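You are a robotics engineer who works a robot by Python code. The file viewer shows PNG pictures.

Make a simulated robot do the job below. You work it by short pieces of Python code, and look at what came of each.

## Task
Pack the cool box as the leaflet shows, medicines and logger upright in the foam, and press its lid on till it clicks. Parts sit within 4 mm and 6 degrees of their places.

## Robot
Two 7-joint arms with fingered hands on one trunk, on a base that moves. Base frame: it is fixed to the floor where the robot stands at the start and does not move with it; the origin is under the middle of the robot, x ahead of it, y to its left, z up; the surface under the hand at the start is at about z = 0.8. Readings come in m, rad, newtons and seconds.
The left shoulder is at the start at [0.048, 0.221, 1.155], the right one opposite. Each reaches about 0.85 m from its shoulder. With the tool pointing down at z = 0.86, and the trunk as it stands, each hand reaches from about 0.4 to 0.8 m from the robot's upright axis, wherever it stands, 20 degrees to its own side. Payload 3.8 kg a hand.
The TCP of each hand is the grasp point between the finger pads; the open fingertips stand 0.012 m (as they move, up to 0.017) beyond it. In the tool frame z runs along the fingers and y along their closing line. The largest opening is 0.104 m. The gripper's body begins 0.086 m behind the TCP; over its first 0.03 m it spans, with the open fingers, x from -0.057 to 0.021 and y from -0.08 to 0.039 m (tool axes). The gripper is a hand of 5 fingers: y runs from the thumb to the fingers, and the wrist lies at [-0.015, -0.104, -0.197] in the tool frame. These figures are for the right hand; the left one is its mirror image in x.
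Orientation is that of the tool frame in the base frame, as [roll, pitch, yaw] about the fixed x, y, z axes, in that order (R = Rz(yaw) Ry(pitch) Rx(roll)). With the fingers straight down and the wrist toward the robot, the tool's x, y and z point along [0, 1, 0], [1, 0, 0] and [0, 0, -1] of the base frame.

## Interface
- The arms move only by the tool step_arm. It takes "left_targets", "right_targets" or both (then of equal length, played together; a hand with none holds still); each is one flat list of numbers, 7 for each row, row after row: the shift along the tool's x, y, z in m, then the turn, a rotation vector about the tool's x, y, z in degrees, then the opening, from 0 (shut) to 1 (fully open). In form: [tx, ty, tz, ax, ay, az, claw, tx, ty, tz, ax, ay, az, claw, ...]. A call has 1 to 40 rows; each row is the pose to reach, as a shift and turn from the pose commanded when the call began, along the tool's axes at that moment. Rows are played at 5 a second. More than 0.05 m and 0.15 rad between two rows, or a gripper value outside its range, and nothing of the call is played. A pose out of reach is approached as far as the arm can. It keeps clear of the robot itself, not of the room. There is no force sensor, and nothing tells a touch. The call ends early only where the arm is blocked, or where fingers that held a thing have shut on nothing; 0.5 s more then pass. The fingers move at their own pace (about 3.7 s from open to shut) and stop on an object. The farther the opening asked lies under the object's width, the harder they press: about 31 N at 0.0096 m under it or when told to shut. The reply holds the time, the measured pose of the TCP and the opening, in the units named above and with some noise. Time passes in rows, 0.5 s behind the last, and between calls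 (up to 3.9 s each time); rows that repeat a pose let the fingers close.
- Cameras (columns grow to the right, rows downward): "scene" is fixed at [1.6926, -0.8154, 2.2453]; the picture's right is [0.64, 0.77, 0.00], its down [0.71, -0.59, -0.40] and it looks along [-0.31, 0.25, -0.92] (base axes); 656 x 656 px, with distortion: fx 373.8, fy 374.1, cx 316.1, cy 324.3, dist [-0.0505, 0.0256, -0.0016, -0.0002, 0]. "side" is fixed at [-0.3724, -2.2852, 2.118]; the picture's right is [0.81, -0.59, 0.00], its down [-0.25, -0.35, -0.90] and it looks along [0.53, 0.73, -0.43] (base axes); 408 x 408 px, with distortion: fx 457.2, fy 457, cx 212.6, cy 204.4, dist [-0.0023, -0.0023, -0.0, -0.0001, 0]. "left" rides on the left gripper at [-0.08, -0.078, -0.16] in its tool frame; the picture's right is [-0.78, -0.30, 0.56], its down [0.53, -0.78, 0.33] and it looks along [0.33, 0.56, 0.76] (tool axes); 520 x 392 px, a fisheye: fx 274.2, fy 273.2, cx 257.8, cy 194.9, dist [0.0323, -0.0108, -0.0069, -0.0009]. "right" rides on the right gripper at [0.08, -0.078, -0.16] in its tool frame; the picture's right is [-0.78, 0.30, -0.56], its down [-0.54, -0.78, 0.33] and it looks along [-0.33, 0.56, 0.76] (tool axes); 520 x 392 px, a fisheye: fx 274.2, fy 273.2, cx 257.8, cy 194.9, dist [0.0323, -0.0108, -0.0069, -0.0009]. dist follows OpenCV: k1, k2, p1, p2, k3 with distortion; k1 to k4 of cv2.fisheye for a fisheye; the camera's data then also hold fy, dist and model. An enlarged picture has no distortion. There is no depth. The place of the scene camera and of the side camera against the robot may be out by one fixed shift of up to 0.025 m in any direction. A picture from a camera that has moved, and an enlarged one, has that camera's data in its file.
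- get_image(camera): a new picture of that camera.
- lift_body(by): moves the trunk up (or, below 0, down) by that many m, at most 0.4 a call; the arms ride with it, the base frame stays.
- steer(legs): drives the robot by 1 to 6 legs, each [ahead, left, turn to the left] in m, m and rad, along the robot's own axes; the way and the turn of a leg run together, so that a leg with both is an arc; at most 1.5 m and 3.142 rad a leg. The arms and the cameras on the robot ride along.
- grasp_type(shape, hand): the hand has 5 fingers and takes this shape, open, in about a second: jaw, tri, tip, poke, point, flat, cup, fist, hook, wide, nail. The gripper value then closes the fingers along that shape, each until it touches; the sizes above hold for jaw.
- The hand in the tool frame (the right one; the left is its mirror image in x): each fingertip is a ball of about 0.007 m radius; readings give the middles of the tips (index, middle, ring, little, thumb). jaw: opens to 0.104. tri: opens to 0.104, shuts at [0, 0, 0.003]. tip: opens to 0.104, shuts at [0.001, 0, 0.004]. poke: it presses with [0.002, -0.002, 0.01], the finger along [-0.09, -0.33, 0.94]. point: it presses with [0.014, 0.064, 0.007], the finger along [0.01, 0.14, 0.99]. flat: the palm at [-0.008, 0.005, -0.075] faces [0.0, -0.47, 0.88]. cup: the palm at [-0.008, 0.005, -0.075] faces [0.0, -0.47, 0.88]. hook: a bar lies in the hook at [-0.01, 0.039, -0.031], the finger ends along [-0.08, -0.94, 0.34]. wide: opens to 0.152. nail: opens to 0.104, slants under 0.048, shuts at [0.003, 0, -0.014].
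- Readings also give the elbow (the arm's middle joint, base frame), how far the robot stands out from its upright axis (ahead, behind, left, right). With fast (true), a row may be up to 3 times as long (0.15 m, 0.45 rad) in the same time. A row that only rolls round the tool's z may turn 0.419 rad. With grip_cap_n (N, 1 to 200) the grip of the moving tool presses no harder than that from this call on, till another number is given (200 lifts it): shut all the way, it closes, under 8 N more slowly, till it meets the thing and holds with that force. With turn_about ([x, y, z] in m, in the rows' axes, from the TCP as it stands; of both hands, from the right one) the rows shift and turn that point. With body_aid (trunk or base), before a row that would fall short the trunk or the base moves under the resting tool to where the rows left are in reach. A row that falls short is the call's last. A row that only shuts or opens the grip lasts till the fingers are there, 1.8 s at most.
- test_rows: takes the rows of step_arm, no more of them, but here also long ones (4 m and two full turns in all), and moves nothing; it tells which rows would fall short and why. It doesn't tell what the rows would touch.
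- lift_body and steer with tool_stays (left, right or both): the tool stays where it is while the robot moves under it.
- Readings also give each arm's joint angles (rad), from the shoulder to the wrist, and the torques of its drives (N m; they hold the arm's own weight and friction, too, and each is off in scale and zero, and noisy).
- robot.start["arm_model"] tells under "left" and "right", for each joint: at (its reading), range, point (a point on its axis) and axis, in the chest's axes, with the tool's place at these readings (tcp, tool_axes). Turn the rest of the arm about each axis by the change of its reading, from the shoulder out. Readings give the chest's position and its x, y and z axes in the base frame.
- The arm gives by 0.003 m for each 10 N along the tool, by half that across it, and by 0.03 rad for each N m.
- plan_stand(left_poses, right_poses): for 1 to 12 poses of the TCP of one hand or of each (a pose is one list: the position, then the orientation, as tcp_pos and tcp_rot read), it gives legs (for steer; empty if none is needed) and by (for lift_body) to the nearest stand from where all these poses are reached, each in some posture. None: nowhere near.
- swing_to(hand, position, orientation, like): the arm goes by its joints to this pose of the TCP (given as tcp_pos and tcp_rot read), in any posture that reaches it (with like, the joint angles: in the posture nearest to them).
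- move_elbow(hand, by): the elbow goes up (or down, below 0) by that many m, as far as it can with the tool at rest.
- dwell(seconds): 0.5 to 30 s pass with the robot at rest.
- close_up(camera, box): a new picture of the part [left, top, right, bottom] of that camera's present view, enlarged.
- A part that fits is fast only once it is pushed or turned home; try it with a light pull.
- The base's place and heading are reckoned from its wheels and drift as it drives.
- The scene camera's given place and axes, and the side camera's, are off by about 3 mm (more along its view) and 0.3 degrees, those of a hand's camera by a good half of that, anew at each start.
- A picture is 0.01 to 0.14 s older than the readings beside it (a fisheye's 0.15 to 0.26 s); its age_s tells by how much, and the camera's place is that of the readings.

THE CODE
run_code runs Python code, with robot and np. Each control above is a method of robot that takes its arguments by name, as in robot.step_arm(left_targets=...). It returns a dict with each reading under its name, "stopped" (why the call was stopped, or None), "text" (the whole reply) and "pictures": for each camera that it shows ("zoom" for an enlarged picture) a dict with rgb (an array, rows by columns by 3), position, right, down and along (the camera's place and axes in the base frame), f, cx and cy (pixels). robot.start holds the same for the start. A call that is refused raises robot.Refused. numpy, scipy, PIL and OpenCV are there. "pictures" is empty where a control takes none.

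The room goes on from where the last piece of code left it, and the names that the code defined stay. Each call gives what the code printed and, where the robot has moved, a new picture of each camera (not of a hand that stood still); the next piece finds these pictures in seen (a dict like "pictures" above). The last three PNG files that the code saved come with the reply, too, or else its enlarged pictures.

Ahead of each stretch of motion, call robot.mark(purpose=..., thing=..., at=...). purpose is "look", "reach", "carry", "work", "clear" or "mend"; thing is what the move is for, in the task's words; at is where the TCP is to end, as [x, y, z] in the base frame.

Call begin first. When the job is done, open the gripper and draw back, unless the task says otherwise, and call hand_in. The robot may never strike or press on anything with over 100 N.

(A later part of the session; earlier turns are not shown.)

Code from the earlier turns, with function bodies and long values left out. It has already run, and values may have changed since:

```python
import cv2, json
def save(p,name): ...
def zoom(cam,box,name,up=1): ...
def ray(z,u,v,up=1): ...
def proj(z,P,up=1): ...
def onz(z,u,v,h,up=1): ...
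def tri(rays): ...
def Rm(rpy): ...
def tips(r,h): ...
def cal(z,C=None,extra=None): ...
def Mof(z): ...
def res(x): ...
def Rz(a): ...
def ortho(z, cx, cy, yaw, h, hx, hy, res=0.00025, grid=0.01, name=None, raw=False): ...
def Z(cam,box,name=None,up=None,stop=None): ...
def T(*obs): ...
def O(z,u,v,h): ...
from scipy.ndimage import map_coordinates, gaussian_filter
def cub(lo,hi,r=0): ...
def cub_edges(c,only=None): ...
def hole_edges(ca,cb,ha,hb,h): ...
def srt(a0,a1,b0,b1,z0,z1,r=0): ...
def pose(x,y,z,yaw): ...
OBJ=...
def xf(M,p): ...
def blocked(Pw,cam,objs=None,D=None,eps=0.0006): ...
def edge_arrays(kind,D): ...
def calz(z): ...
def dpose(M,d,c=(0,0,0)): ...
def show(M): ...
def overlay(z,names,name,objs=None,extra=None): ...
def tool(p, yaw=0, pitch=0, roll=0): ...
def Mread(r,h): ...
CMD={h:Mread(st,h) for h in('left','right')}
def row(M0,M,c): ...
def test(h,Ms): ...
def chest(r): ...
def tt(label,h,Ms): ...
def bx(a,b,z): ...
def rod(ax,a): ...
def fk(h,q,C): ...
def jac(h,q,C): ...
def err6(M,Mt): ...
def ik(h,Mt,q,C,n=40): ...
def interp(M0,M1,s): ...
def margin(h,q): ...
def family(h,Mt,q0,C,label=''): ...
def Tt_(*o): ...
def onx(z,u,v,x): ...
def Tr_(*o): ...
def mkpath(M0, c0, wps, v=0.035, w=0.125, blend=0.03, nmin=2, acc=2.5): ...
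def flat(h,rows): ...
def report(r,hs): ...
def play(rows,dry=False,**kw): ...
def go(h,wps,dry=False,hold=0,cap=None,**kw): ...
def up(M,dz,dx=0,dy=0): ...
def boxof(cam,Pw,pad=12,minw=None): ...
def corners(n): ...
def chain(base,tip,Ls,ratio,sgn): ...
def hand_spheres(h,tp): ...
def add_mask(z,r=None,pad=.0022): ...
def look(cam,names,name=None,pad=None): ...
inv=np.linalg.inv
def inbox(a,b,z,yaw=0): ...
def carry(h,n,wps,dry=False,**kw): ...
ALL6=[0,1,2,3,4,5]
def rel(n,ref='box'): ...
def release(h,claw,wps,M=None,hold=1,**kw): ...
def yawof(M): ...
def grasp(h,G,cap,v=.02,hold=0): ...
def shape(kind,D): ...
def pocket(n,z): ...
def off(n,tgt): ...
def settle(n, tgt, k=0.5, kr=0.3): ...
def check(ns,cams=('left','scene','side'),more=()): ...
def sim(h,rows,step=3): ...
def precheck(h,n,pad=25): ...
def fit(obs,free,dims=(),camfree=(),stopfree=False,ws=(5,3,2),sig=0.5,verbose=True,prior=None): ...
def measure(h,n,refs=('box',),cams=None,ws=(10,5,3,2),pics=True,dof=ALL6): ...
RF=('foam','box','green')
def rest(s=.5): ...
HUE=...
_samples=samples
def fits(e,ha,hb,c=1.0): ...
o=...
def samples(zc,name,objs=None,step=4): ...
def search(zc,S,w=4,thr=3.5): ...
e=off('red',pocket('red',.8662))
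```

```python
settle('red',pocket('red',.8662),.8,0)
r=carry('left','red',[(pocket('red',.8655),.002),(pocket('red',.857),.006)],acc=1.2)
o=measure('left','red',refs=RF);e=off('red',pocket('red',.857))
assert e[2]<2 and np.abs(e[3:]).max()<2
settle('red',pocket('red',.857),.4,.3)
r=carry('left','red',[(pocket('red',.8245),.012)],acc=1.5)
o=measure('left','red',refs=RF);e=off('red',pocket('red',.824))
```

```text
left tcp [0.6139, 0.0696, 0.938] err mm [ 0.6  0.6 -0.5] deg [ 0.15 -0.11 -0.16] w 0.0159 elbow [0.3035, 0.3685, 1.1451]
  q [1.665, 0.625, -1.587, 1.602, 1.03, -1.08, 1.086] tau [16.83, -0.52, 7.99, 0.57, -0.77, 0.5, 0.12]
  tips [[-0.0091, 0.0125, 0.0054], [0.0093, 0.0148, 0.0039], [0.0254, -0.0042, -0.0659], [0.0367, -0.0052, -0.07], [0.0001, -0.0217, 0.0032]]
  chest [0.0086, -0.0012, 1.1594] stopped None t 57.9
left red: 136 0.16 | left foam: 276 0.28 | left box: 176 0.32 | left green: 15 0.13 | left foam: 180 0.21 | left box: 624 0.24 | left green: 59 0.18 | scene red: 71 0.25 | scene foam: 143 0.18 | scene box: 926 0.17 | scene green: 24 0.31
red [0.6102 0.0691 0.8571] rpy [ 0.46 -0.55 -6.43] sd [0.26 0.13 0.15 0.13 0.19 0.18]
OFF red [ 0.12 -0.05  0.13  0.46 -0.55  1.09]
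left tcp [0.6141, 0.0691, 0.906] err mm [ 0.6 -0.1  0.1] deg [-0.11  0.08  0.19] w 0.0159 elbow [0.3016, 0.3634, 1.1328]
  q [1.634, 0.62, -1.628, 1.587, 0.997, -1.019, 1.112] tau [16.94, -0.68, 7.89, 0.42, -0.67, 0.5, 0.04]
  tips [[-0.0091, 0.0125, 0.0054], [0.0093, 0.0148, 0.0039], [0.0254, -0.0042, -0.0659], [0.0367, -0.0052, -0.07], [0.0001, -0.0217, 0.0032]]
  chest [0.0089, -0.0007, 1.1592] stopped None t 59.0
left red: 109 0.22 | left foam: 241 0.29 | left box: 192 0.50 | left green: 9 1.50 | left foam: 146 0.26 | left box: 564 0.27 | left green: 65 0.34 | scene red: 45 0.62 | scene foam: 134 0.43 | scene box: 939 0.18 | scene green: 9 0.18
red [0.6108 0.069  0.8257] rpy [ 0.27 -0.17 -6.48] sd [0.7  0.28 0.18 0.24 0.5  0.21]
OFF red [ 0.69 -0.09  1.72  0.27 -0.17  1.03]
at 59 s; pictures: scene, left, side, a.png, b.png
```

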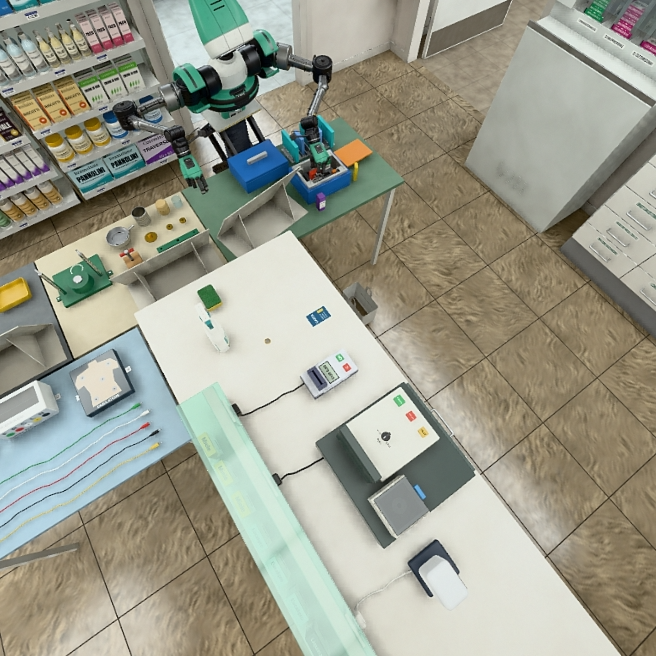

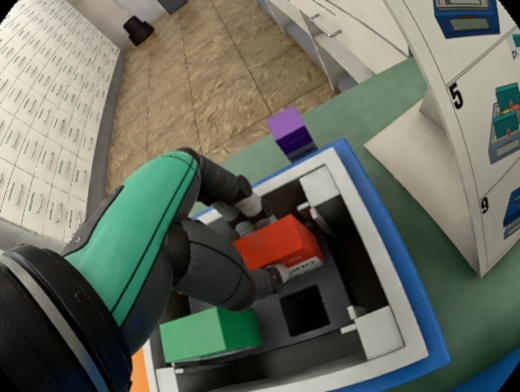

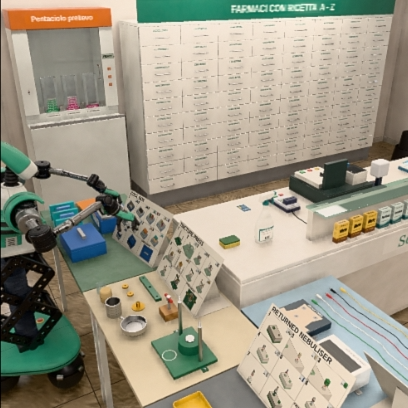

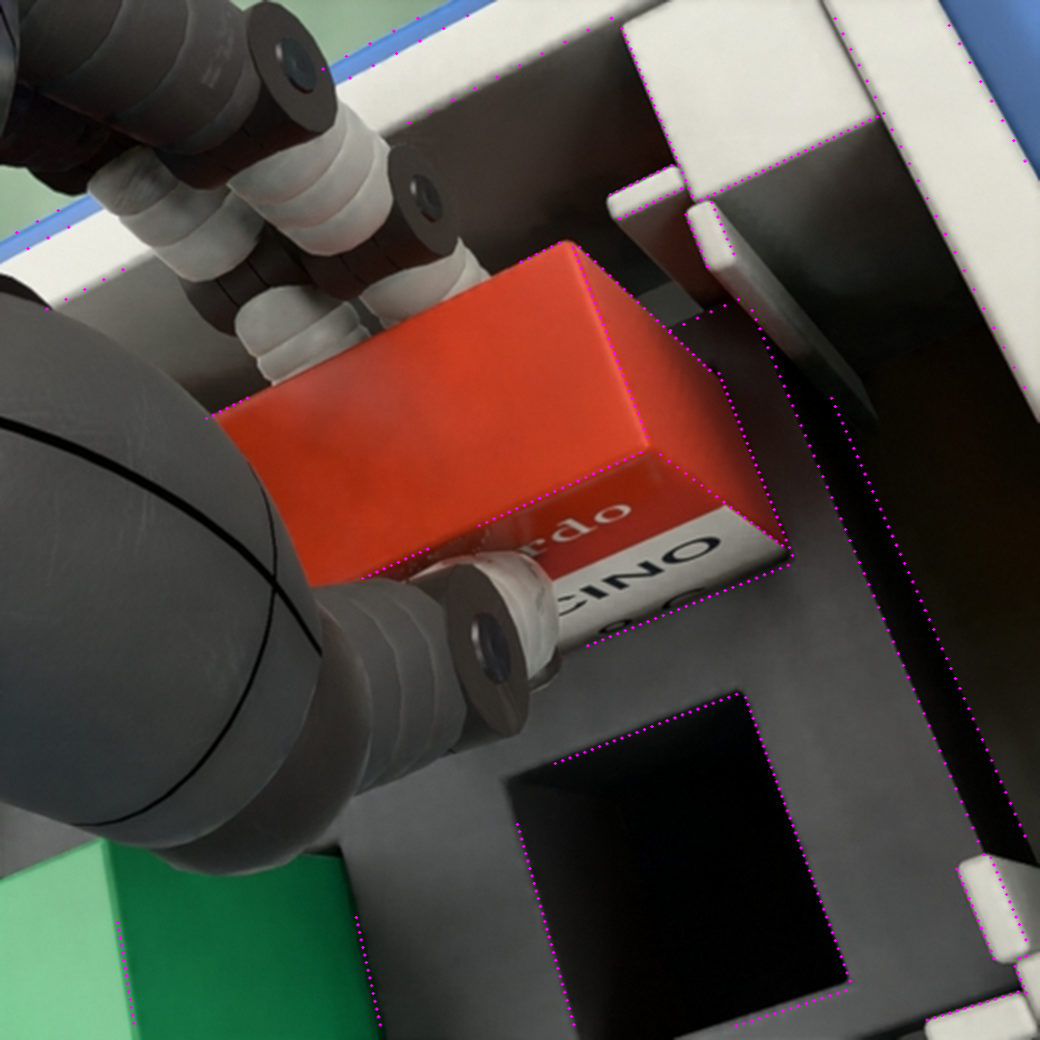

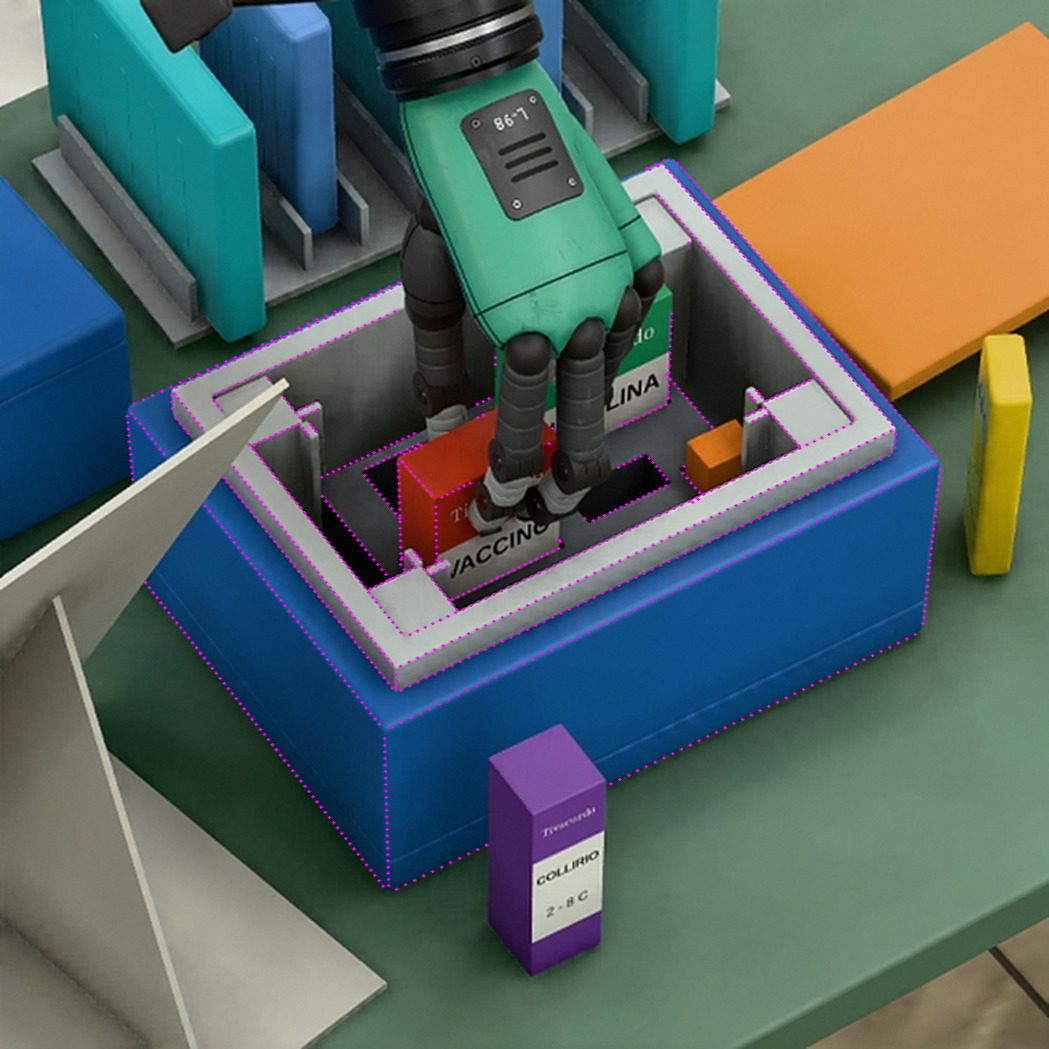

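```python
M=CMD['left']
robot.mark(purpose='clear',thing='red medicine carton (vaccine)',at=up(M,.04)[:3,3].tolist())
r=release('left',.37,[(up(M,.04),.37,.02)],hold=0,acc=1.5)
OBJ['red'][1]=pocket('red',.824)
Gy=tool(xf(OBJ['logger'][1],[0.002,0,.0825]),yawof(OBJ['logger'][1]),0,-3)
robot.mark(purpose='reach',thing='logger',at=Gy[:3,3].tolist())
r=go('left',[(up(Gy,.075,-.005,-.012),.37),(up(Gy,.035),.37,.02)])
d=precheck('left','logger')
import shutil;shutil.copy('a.png','d.png')
o=check(['red','green'],cams=('scene','side'),more=['foam'])
```

```text
left tcp [0.6141, 0.0679, 0.9454] err mm [ 0.6 -1.3 -0.5] deg [-0.24 -0.14  0.22] w 0.0386 elbow [0.3033, 0.3689, 1.1462]
  q [1.682, 0.625, -1.581, 1.6, 1.056, -1.087, 1.075] tau [17.01, -0.92, 7.9, 0.2, -0.51, 0.37, 0.0]
  tips [[-0.0083, 0.0267, 0.0041], [0.0085, 0.0257, 0.0038], [0.0247, -0.0074, -0.0545], [0.0361, -0.0088, -0.0621], [0.0003, -0.0276, 0.0032]]
  chest [0.0089, -0.0008, 1.1592] stopped None t 61.1
left tcp [0.6876, 0.2714, 0.9174] err mm [ 0.3  0.8 -0.1] deg [ 0.13 -0.07  0.29] w 0.0386 elbow [0.3108, 0.3489, 1.1434]
  q [1.67, 0.55, -1.639, 1.107, 0.932, -1.414, 1.6] tau [19.06, -0.52, 6.03, 0.26, -0.94, 0.07, 0.04]
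  tips [[-0.0083, 0.0267, 0.0041], [0.0085, 0.0257, 0.0038], [0.0247, -0.0074, -0.0545], [0.0361, -0.0088, -0.0621], [0.0003, -0.0276, 0.0032]]
  chest [0.0089, -0.0007, 1.1594] stopped None t 64.0
left logger: 174 0.26
logger [0.6862 0.2708 0.7993] rpy [ 0.    0.   53.37] sd [0.04 0.14 0.3  0.31]
seen minus model, in commanded frame, mm [ 0.4  0.7 -2.7]
box [0.5941 0.1083 0.8   ] rpy [ 0.    0.   -7.63]
red in box: mm [ 19.1  -35.44  21.93] rpy [0.25 0.56 0.51]
green in box: mm [-22.36  36.78  24.37] rpy [0.12 0.28 0.9 ]
foam in box: mm [-0.44  0.26 20.  ] rpy [0.   0.   0.51]
at 64 s; pictures: scene, left, side, d.png, a.png, b.png
```

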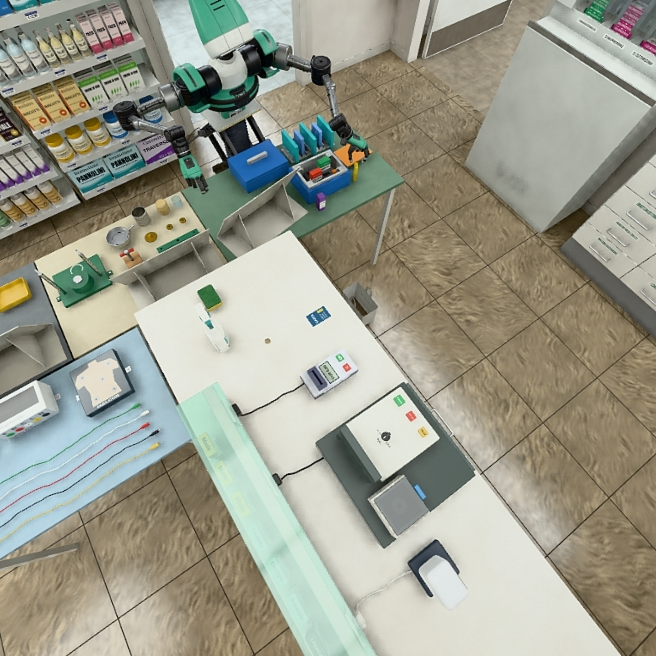

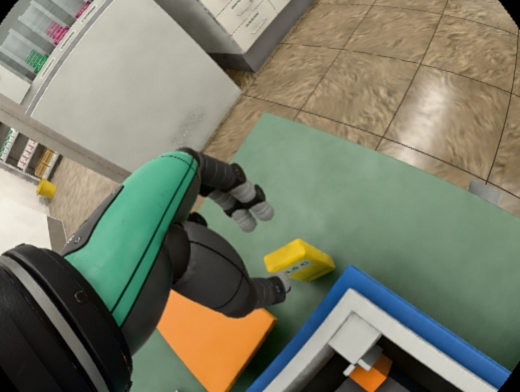

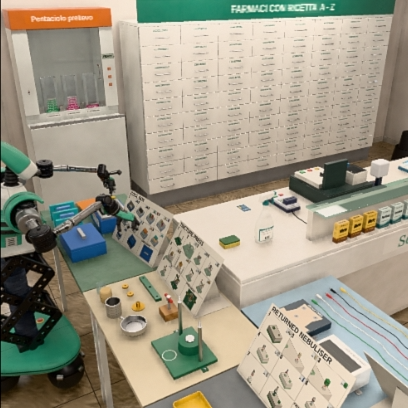

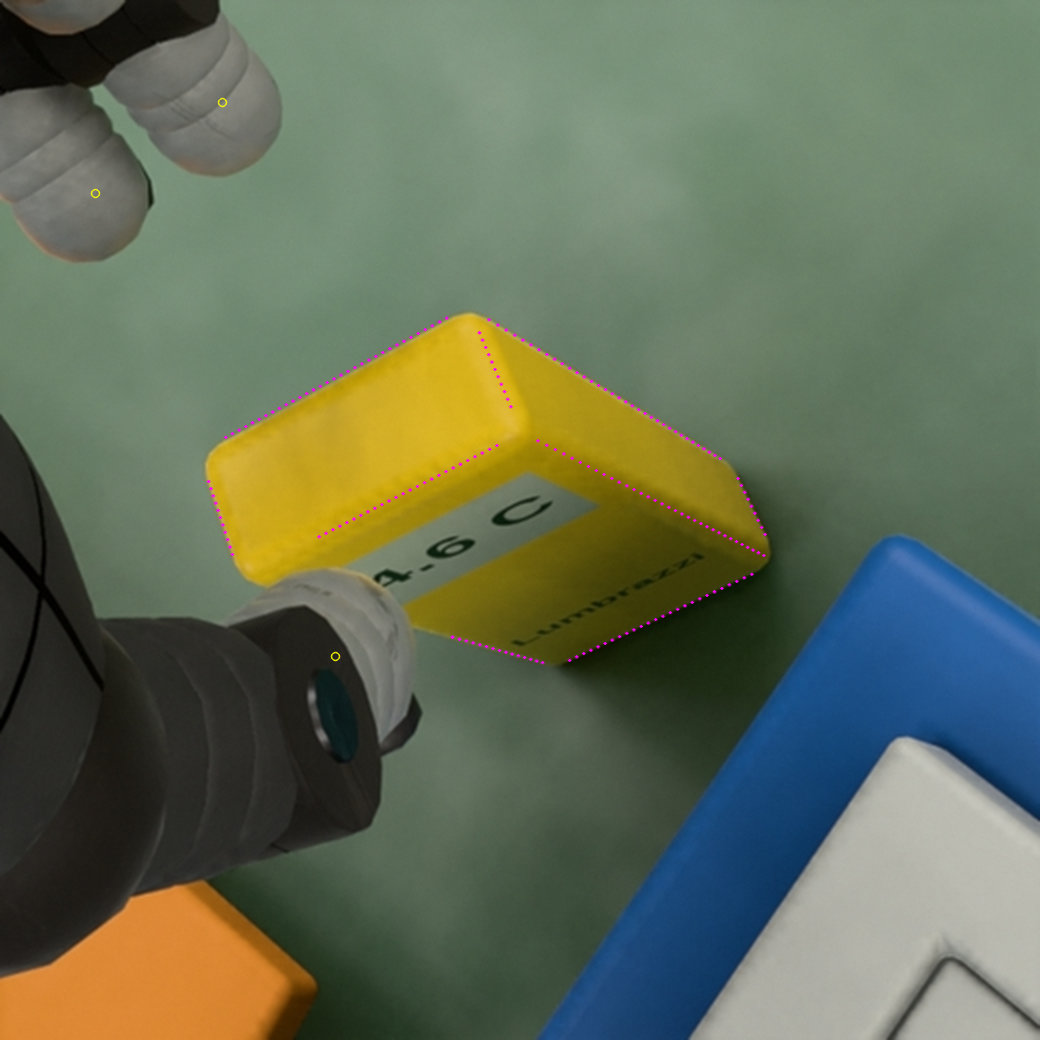

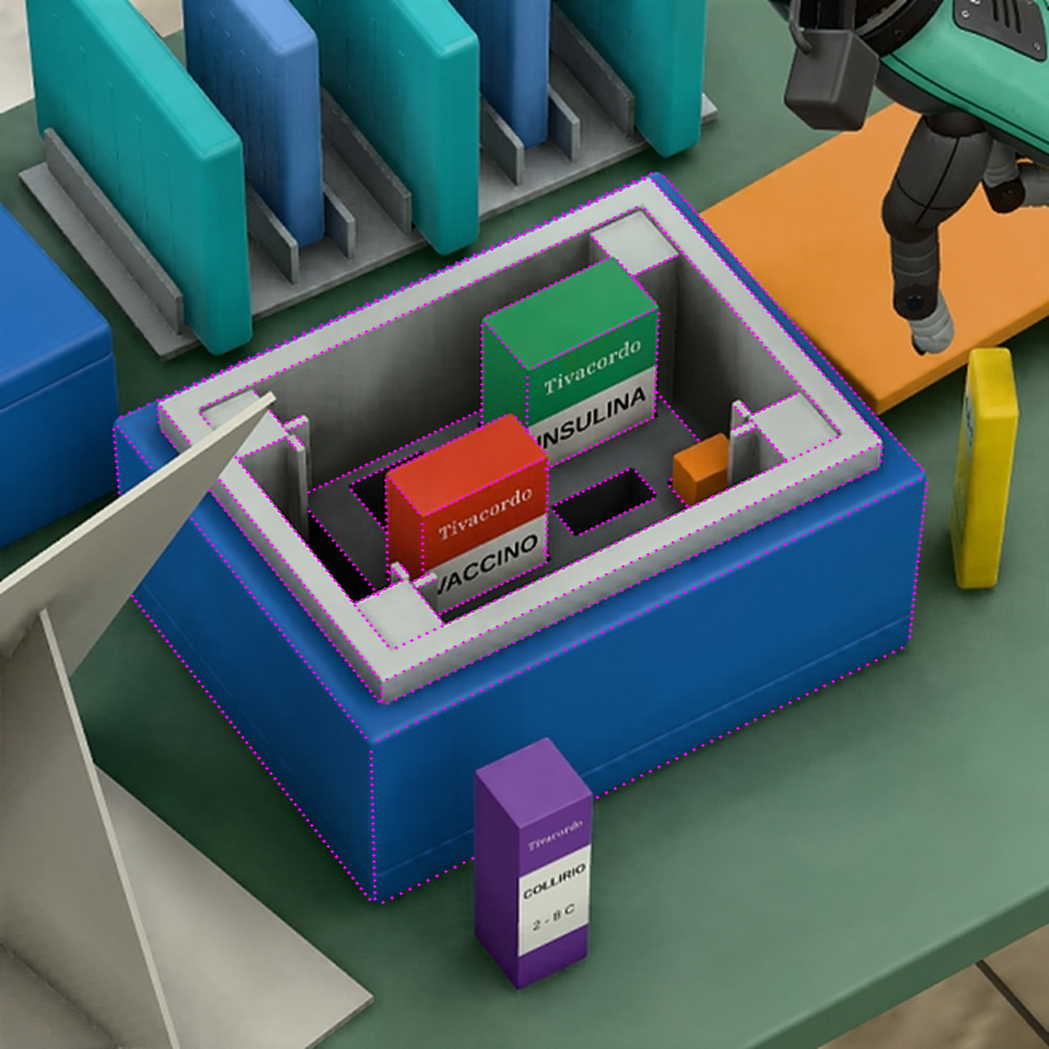

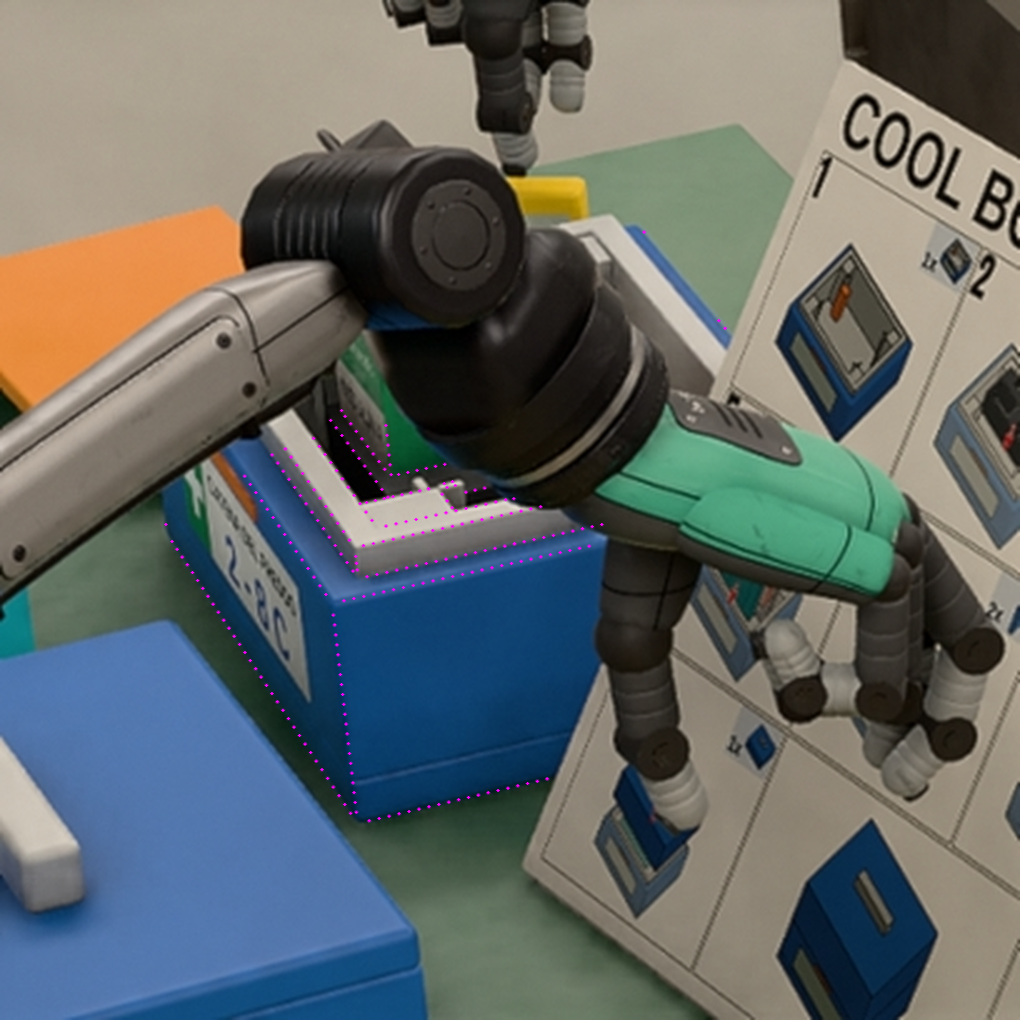

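```python
def flatfit(obs,ns,zs):
    for n,zz in zip(ns,zs):
        M=OBJ[n][1];OBJ[n][1]=pose(M[0,3],M[1,3],zz,yawof(M))
    fit(obs,{n:[0,1,5] for n in ns},stopfree=True,ws=(6,3,2),verbose=False)
    for n in ns: print(rel(n))
flatfit(o,['red','green','foam'],[.824,.824,.82])
Gy=tool(xf(OBJ['logger'][1],[0.003,0,.081]),yawof(OBJ['logger'][1]),0,-3)
r=grasp('left',Gy,10,hold=1)
o=measure('left','logger',refs=(),cams=('left','scene','side'))
print(xf(inv(OBJ['logger'][1]),tips(r,'left')))
```

```text
red in box: mm [ 21.73 -36.93  24.  ] rpy [0.   0.   0.68]
green in box: mm [-22.31  36.84  24.  ] rpy [0.   0.   0.96]
foam in box: mm [-0.43  0.26 20.  ] rpy [0.   0.   0.51]
left tcp [0.6895, 0.2718, 0.8823] err mm [1.6 0.4 1.3] deg [ 0.06 -0.16  0.17] w 0.0114 elbow [0.3138, 0.3435, 1.1256]
  q [1.607, 0.534, -1.644, 1.075, 0.899, -1.36, 1.627] tau [19.7, -0.39, 6.05, -0.04, -0.85, 0.02, 0.03]
  tips [[-0.0085, 0.0092, 0.0044], [0.0096, 0.0102, 0.0041], [0.0237, -0.0071, -0.0618], [0.0354, -0.0075, -0.0681], [-0.0005, -0.0175, 0.0029]]
  chest [0.009, -0.0008, 1.1594] stopped None t 67.2
left logger: 118 0.15 | scene logger: 71 0.12
logger [0.6861 0.2686 0.8007] rpy [-0.12 -0.21 53.21] sd [0.56 0.57 0.7  0.16 0.12 0.26]
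[[ 0.0141 -0.0096  0.0776]
 [ 0.0149  0.0085  0.0769]
 [-0.0025  0.0258  0.142 ]
 [-0.0031  0.0378  0.1477]
 [-0.0127 -0.0018  0.0787]]
at 67 s; pictures: scene, left, side, a.png, b.png, c.png
```

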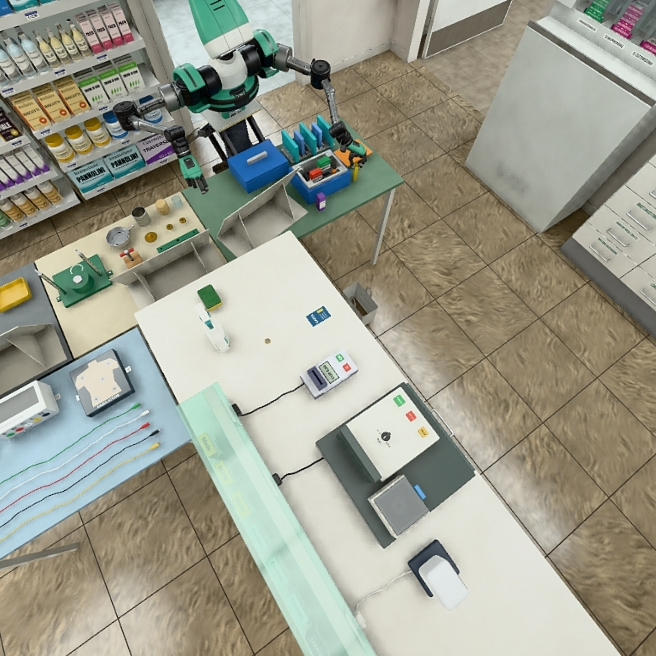

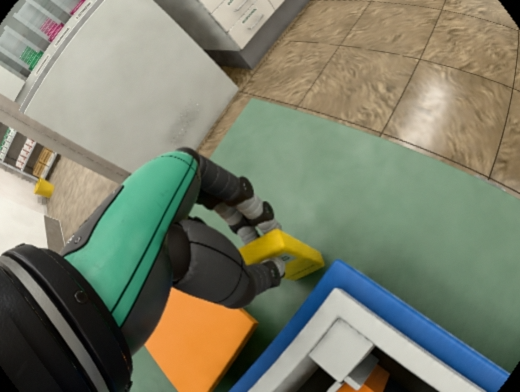

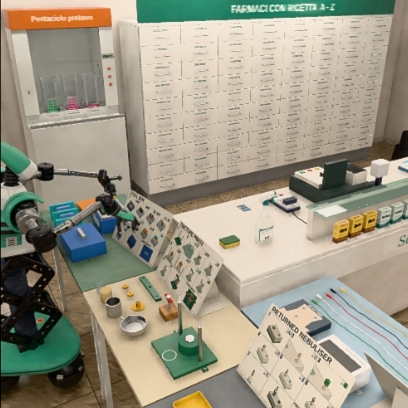

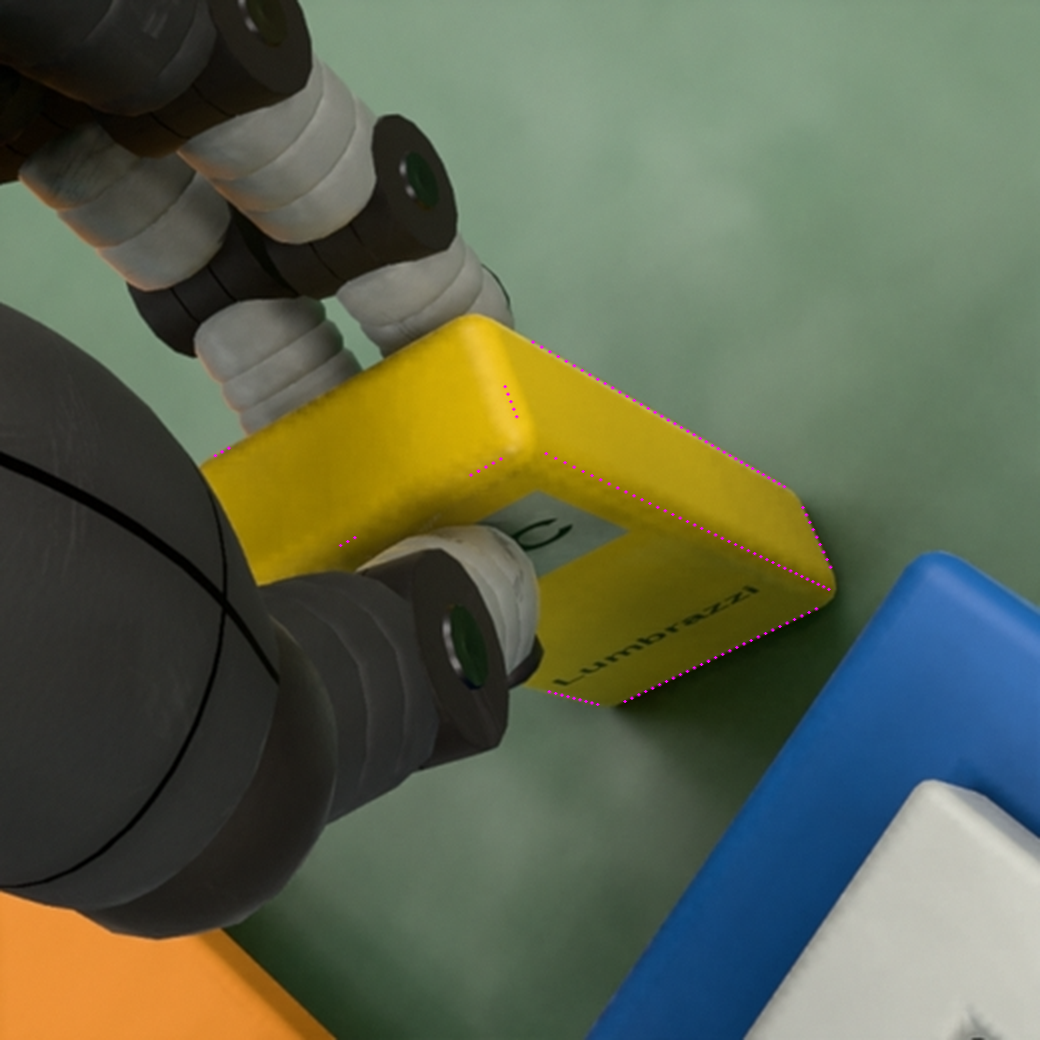

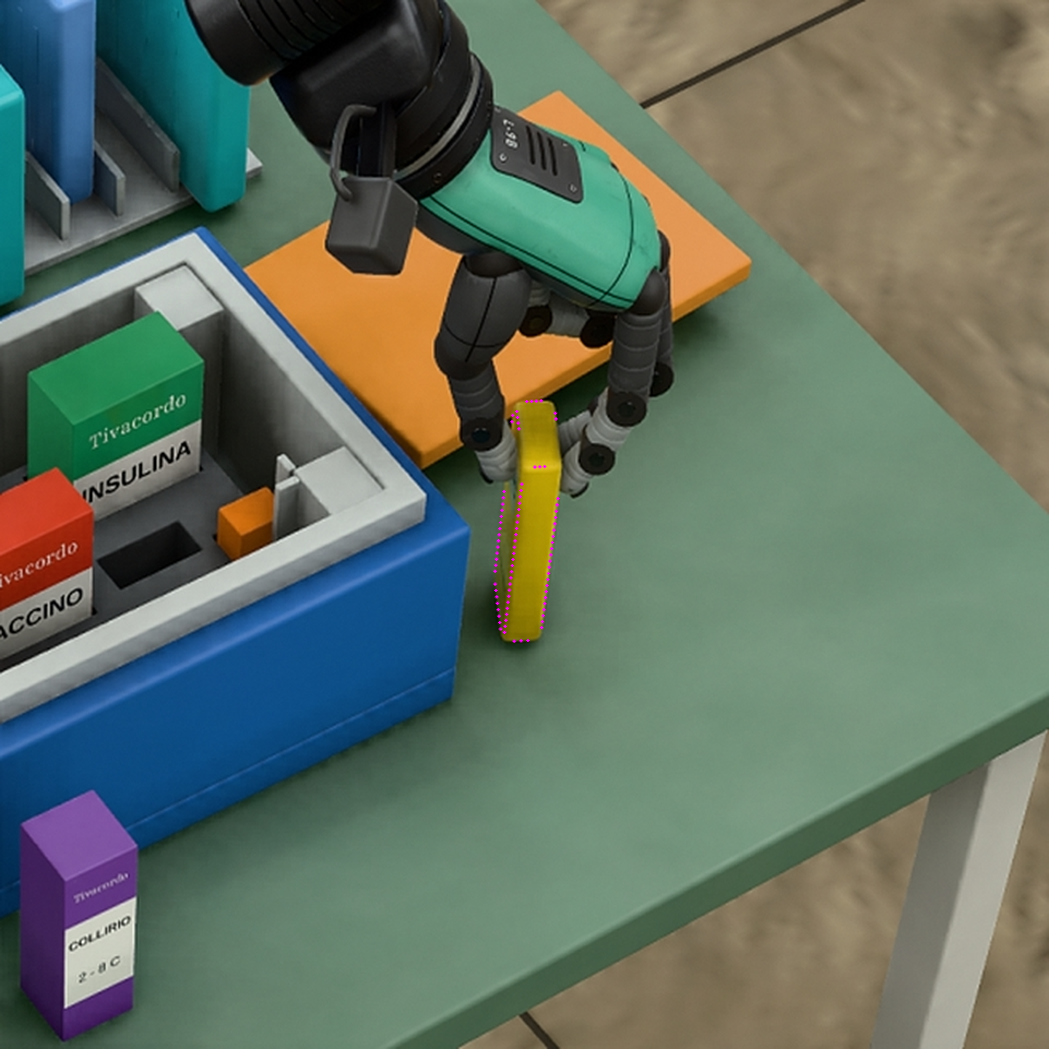

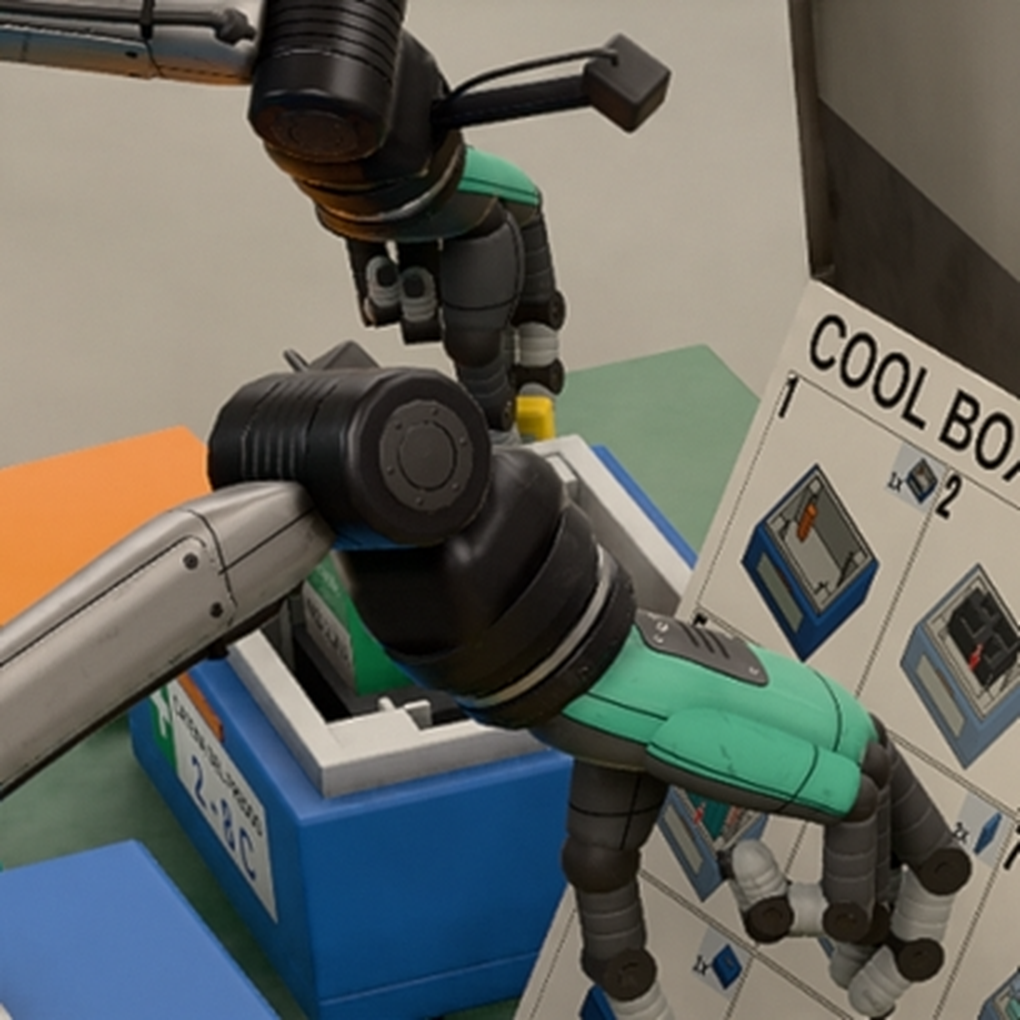

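```python
Gh=OBJ['logger'][1].copy()
robot.mark(purpose='carry',thing='logger',at=pocket('logger',.913)[:3,3].tolist())
tgt=pocket('logger',.888)
r=carry('left','logger',[(up(Gh,.03),.02),(up(Gh,.135),),(up(tgt,.047),),(tgt,.018)],hold=1)
RF=('foam','box','green','red')
o=measure('left','logger',refs=RF,ws=(14,10,5,3,2));e=off('logger',tgt)
```

```text
left tcp [0.6212, 0.1297, 0.9697] err mm [-0.9 -0.6  1.4] deg [ 0.07 -0.01 -0.01] w 0.0111 elbow [0.2887, 0.3944, 1.156]
  q [1.71, 0.733, -1.553, 1.59, 1.141, -1.105, 0.859] tau [17.07, 0.22, 8.11, 0.32, -0.54, 0.54, 0.06]
  tips [[-0.0085, 0.0092, 0.0044], [0.0096, 0.0102, 0.0041], [0.0262, -0.0053, -0.0649], [0.0375, -0.006, -0.0711], [0.0009, -0.0165, 0.0034]]
  chest [0.009, 0.0006, 1.1614] stopped None t 71.3
left logger: 125 0.30 | left foam: 97 0.53 | left box: 49 0.50 | left green: 125 0.09 | left red: 75 0.26 | left foam: 118 0.33 | left box: 516 0.19 | left green: 49 0.27 | left red: 40 0.27 | scene logger: 70 0.20 | scene foam: 154 0.16 | scene box: 926 0.28 | scene green: 50 0.11 | scene red: 87 0.19
logger [0.6192 0.1306 0.8873] rpy [ 0.15 -0.23 -6.36] sd [0.08 0.08 0.17 0.13 0.16 0.37]
OFF logger [ 0.56 -0.05 -0.73  0.15 -0.23  0.77]
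at 71 s; pictures: scene, left, side, a.png, b.png
```

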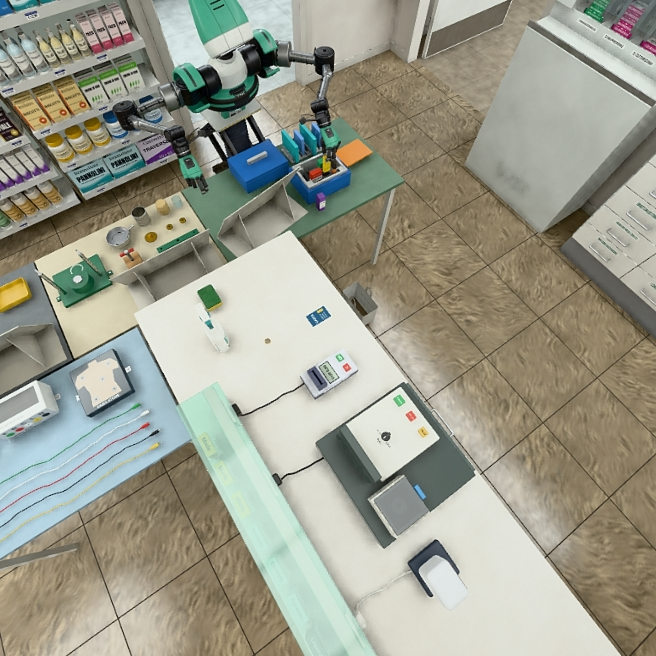

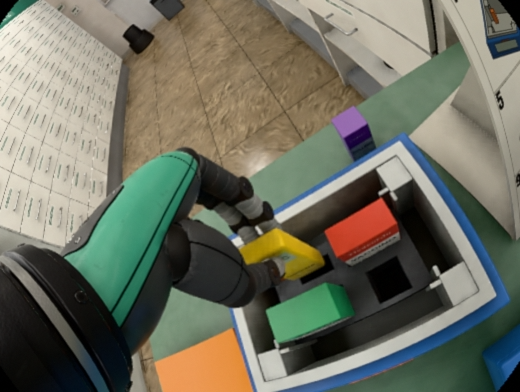

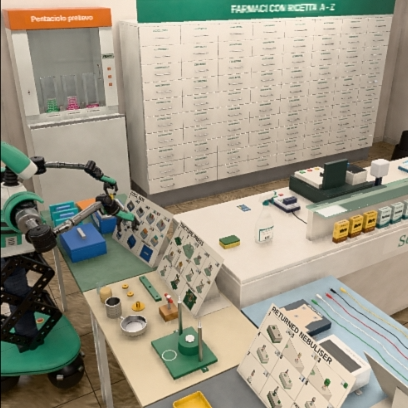

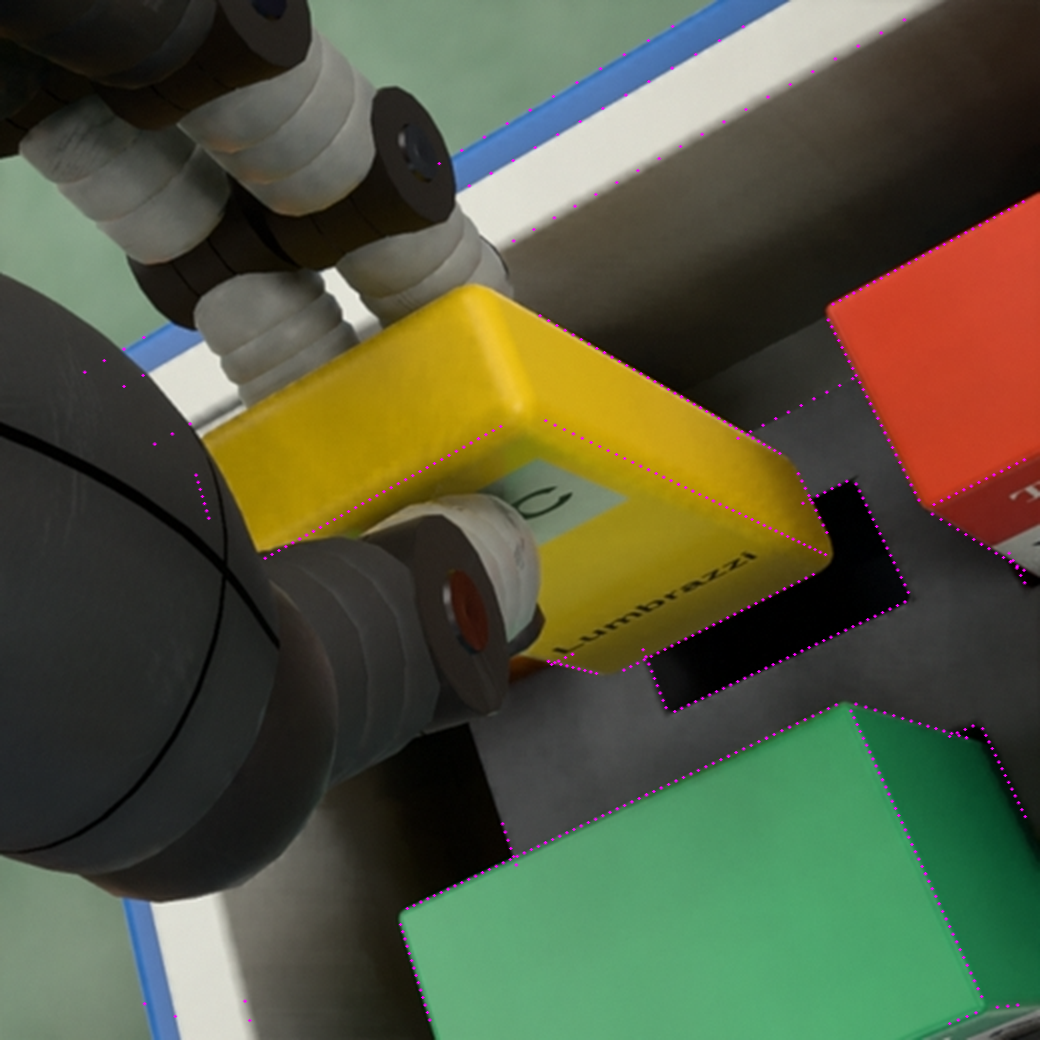

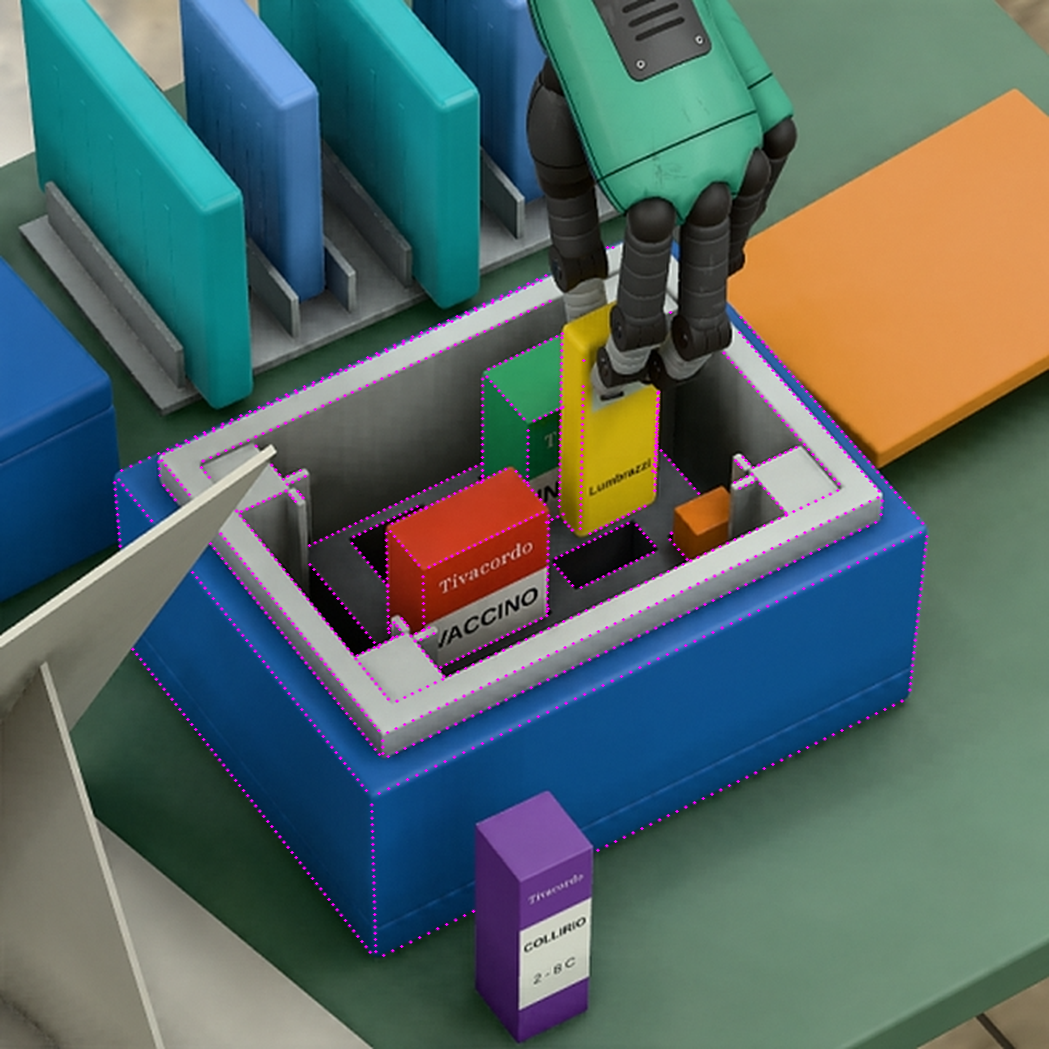

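```python
def insert(h,n,tf,zm,zend,ha,hb,refs,c=1.15,cams=None):
    settle(n,tf(OBJ[n][1][2,3]),.85,.7)
    z=zm+.003
    r=carry(h,n,[(tf(z),.012)],acc=1.5)
    o=measure(h,n,refs=refs,cams=cams);e=off(n,tf(z))
    if not fits(e,ha,hb,c):
        settle(n,tf(z),.8,.6);z-=.001
        r=carry(h,n,[(tf(z),.003)],acc=1.0)
        o=measure(h,n,refs=refs,cams=cams);e=off(n,tf(z))
        assert fits(e,ha,hb,c+.2),'not lined up'
    settle(n,tf(z),.7,0.2)
    r=carry(h,n,[(tf(zm+.0008),.003),(tf(zm-.008),.006)],acc=1.2)
    o=measure(h,n,refs=refs,cams=cams);e=off(n,tf(zm-.008))
    assert e[2]<2.2 and np.abs(e[3:5]).max()<2,'caught'
    settle(n,tf(zm-.008),.4,.3)
    r=carry(h,n,[(tf(zend),.014)],acc=1.5)
    o=measure(h,n,refs=refs,cams=cams);e=off(n,tf(zend));return o,e
o,e=insert('left','logger',lambda z:pocket('logger',z),.8645,.834,8,18,RF)
```

```text
left tcp [0.6209, 0.1302, 0.9486] err mm [-1.  -0.3  0.1] deg [-0.21  0.16 -0.06] w 0.0111 elbow [0.2849, 0.3954, 1.1495]
  q [1.674, 0.737, -1.559, 1.587, 1.124, -1.07, 0.857] tau [17.05, -0.5, 8.12, 0.71, -0.6, 0.61, 0.12]
  tips [[-0.0085, 0.0092, 0.0044], [0.0096, 0.0102, 0.0041], [0.0262, -0.0053, -0.0649], [0.0375, -0.006, -0.0711], [0.0009, -0.0165, 0.0034]]
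  chest [0.0091, 0.0007, 1.1614] stopped None t 72.1
left logger: 110 0.36 | left foam: 96 0.54 | left box: 58 0.48 | left green: 127 0.15 | left red: 88 0.23 | left foam: 113 0.30 | left box: 524 0.17 | left green: 49 0.20 | left red: 41 0.19 | scene logger: 72 0.47 | scene foam: 140 0.16 | scene box: 917 0.29 | scene green: 50 0.16 | scene red: 85 0.19
logger [0.619  0.131  0.8684] rpy [ 0.33 -0.6  -6.24] sd [0.09 0.08 0.22 0.14 0.19 0.35]
OFF logger [ 0.27  0.34  0.94  0.33 -0.6   0.89]
left tcp [0.6214, 0.1312, 0.9373] err mm [-0.5  0.8  0.8] deg [-0.17 -0.08  0.12] w 0.0111 elbow [0.2847, 0.394, 1.1458]
  q [1.653, 0.737, -1.564, 1.585, 1.103, -1.051, 0.866] tau [16.82, -0.09, 8.1, 0.24, -0.59, 0.58, 0.1]
  tips [[-0.0085, 0.0092, 0.0044], [0.0096, 0.0102, 0.0041], [0.0262, -0.0053, -0.0649], [0.0375, -0.006, -0.0711], [0.0009, -0.0165, 0.0034]]
  chest [0.009, 0.0007, 1.1614] stopped None t 73.2
left logger: 55 0.05 | left foam: 110 0.46 | left box: 34 0.40 | left green: 112 0.32 | left red: 98 0.31 | left foam: 122 0.31 | left box: 525 0.19 | left green: 47 0.22 | left red: 41 0.24 | scene logger: 59 0.51 | scene foam: 134 0.15 | scene box: 915 0.19 | scene green: 49 0.16 | scene red: 84 0.18
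logger [0.6193 0.1306 0.8503] rpy [ 0.03 -0.51 -5.54] sd [0.31 0.21 0.35 0.22 0.36 0.56]
OFF logger [ 0.63  0.02 -6.18  0.03 -0.51  1.59]
left tcp [0.6229, 0.1311, 0.9217] err mm [1.1 0.7 1.5] deg [-0.05 -0.14  0.07] w 0.0087 elbow [0.2815, 0.3926, 1.137]
  q [1.625, 0.733, -1.571, 1.574, 1.084, -1.021, 0.862] tau [17.03, -0.51, 8.11, 0.68, -0.59, 0.52, 0.1]
  tips [[-0.0087, 0.0101, 0.005], [0.0077, 0.0106, 0.004], [0.0244, -0.0041, -0.0643], [0.0375, -0.006, -0.0711], [-0.0006, -0.0157, 0.0029]]
  chest [0.0091, 0.0006, 1.1614] stopped None t 74.1
left logger: 36 0.16 | left foam: 107 1.33 | left box: 10 0.46 | left green: 99 0.36 | left red: 105 0.39 | left foam: 129 0.34 | left box: 533 0.17 | left green: 46 0.20 | left red: 44 0.19 | scene logger: 37 0.48 | scene foam: 129 0.16 | scene box: 906 0.19 | scene green: 48 0.18 | scene red: 88 0.17
logger [0.6184 0.1319 0.8349] rpy [ 1.04  0.77 -5.33] sd [0.54 0.27 0.35 0.26 0.6  0.94]
OFF logger [-0.43  1.18  0.89  1.04  0.77  1.8 ]
at 74 s; pictures: scene, left, side, a.png, b.png
```

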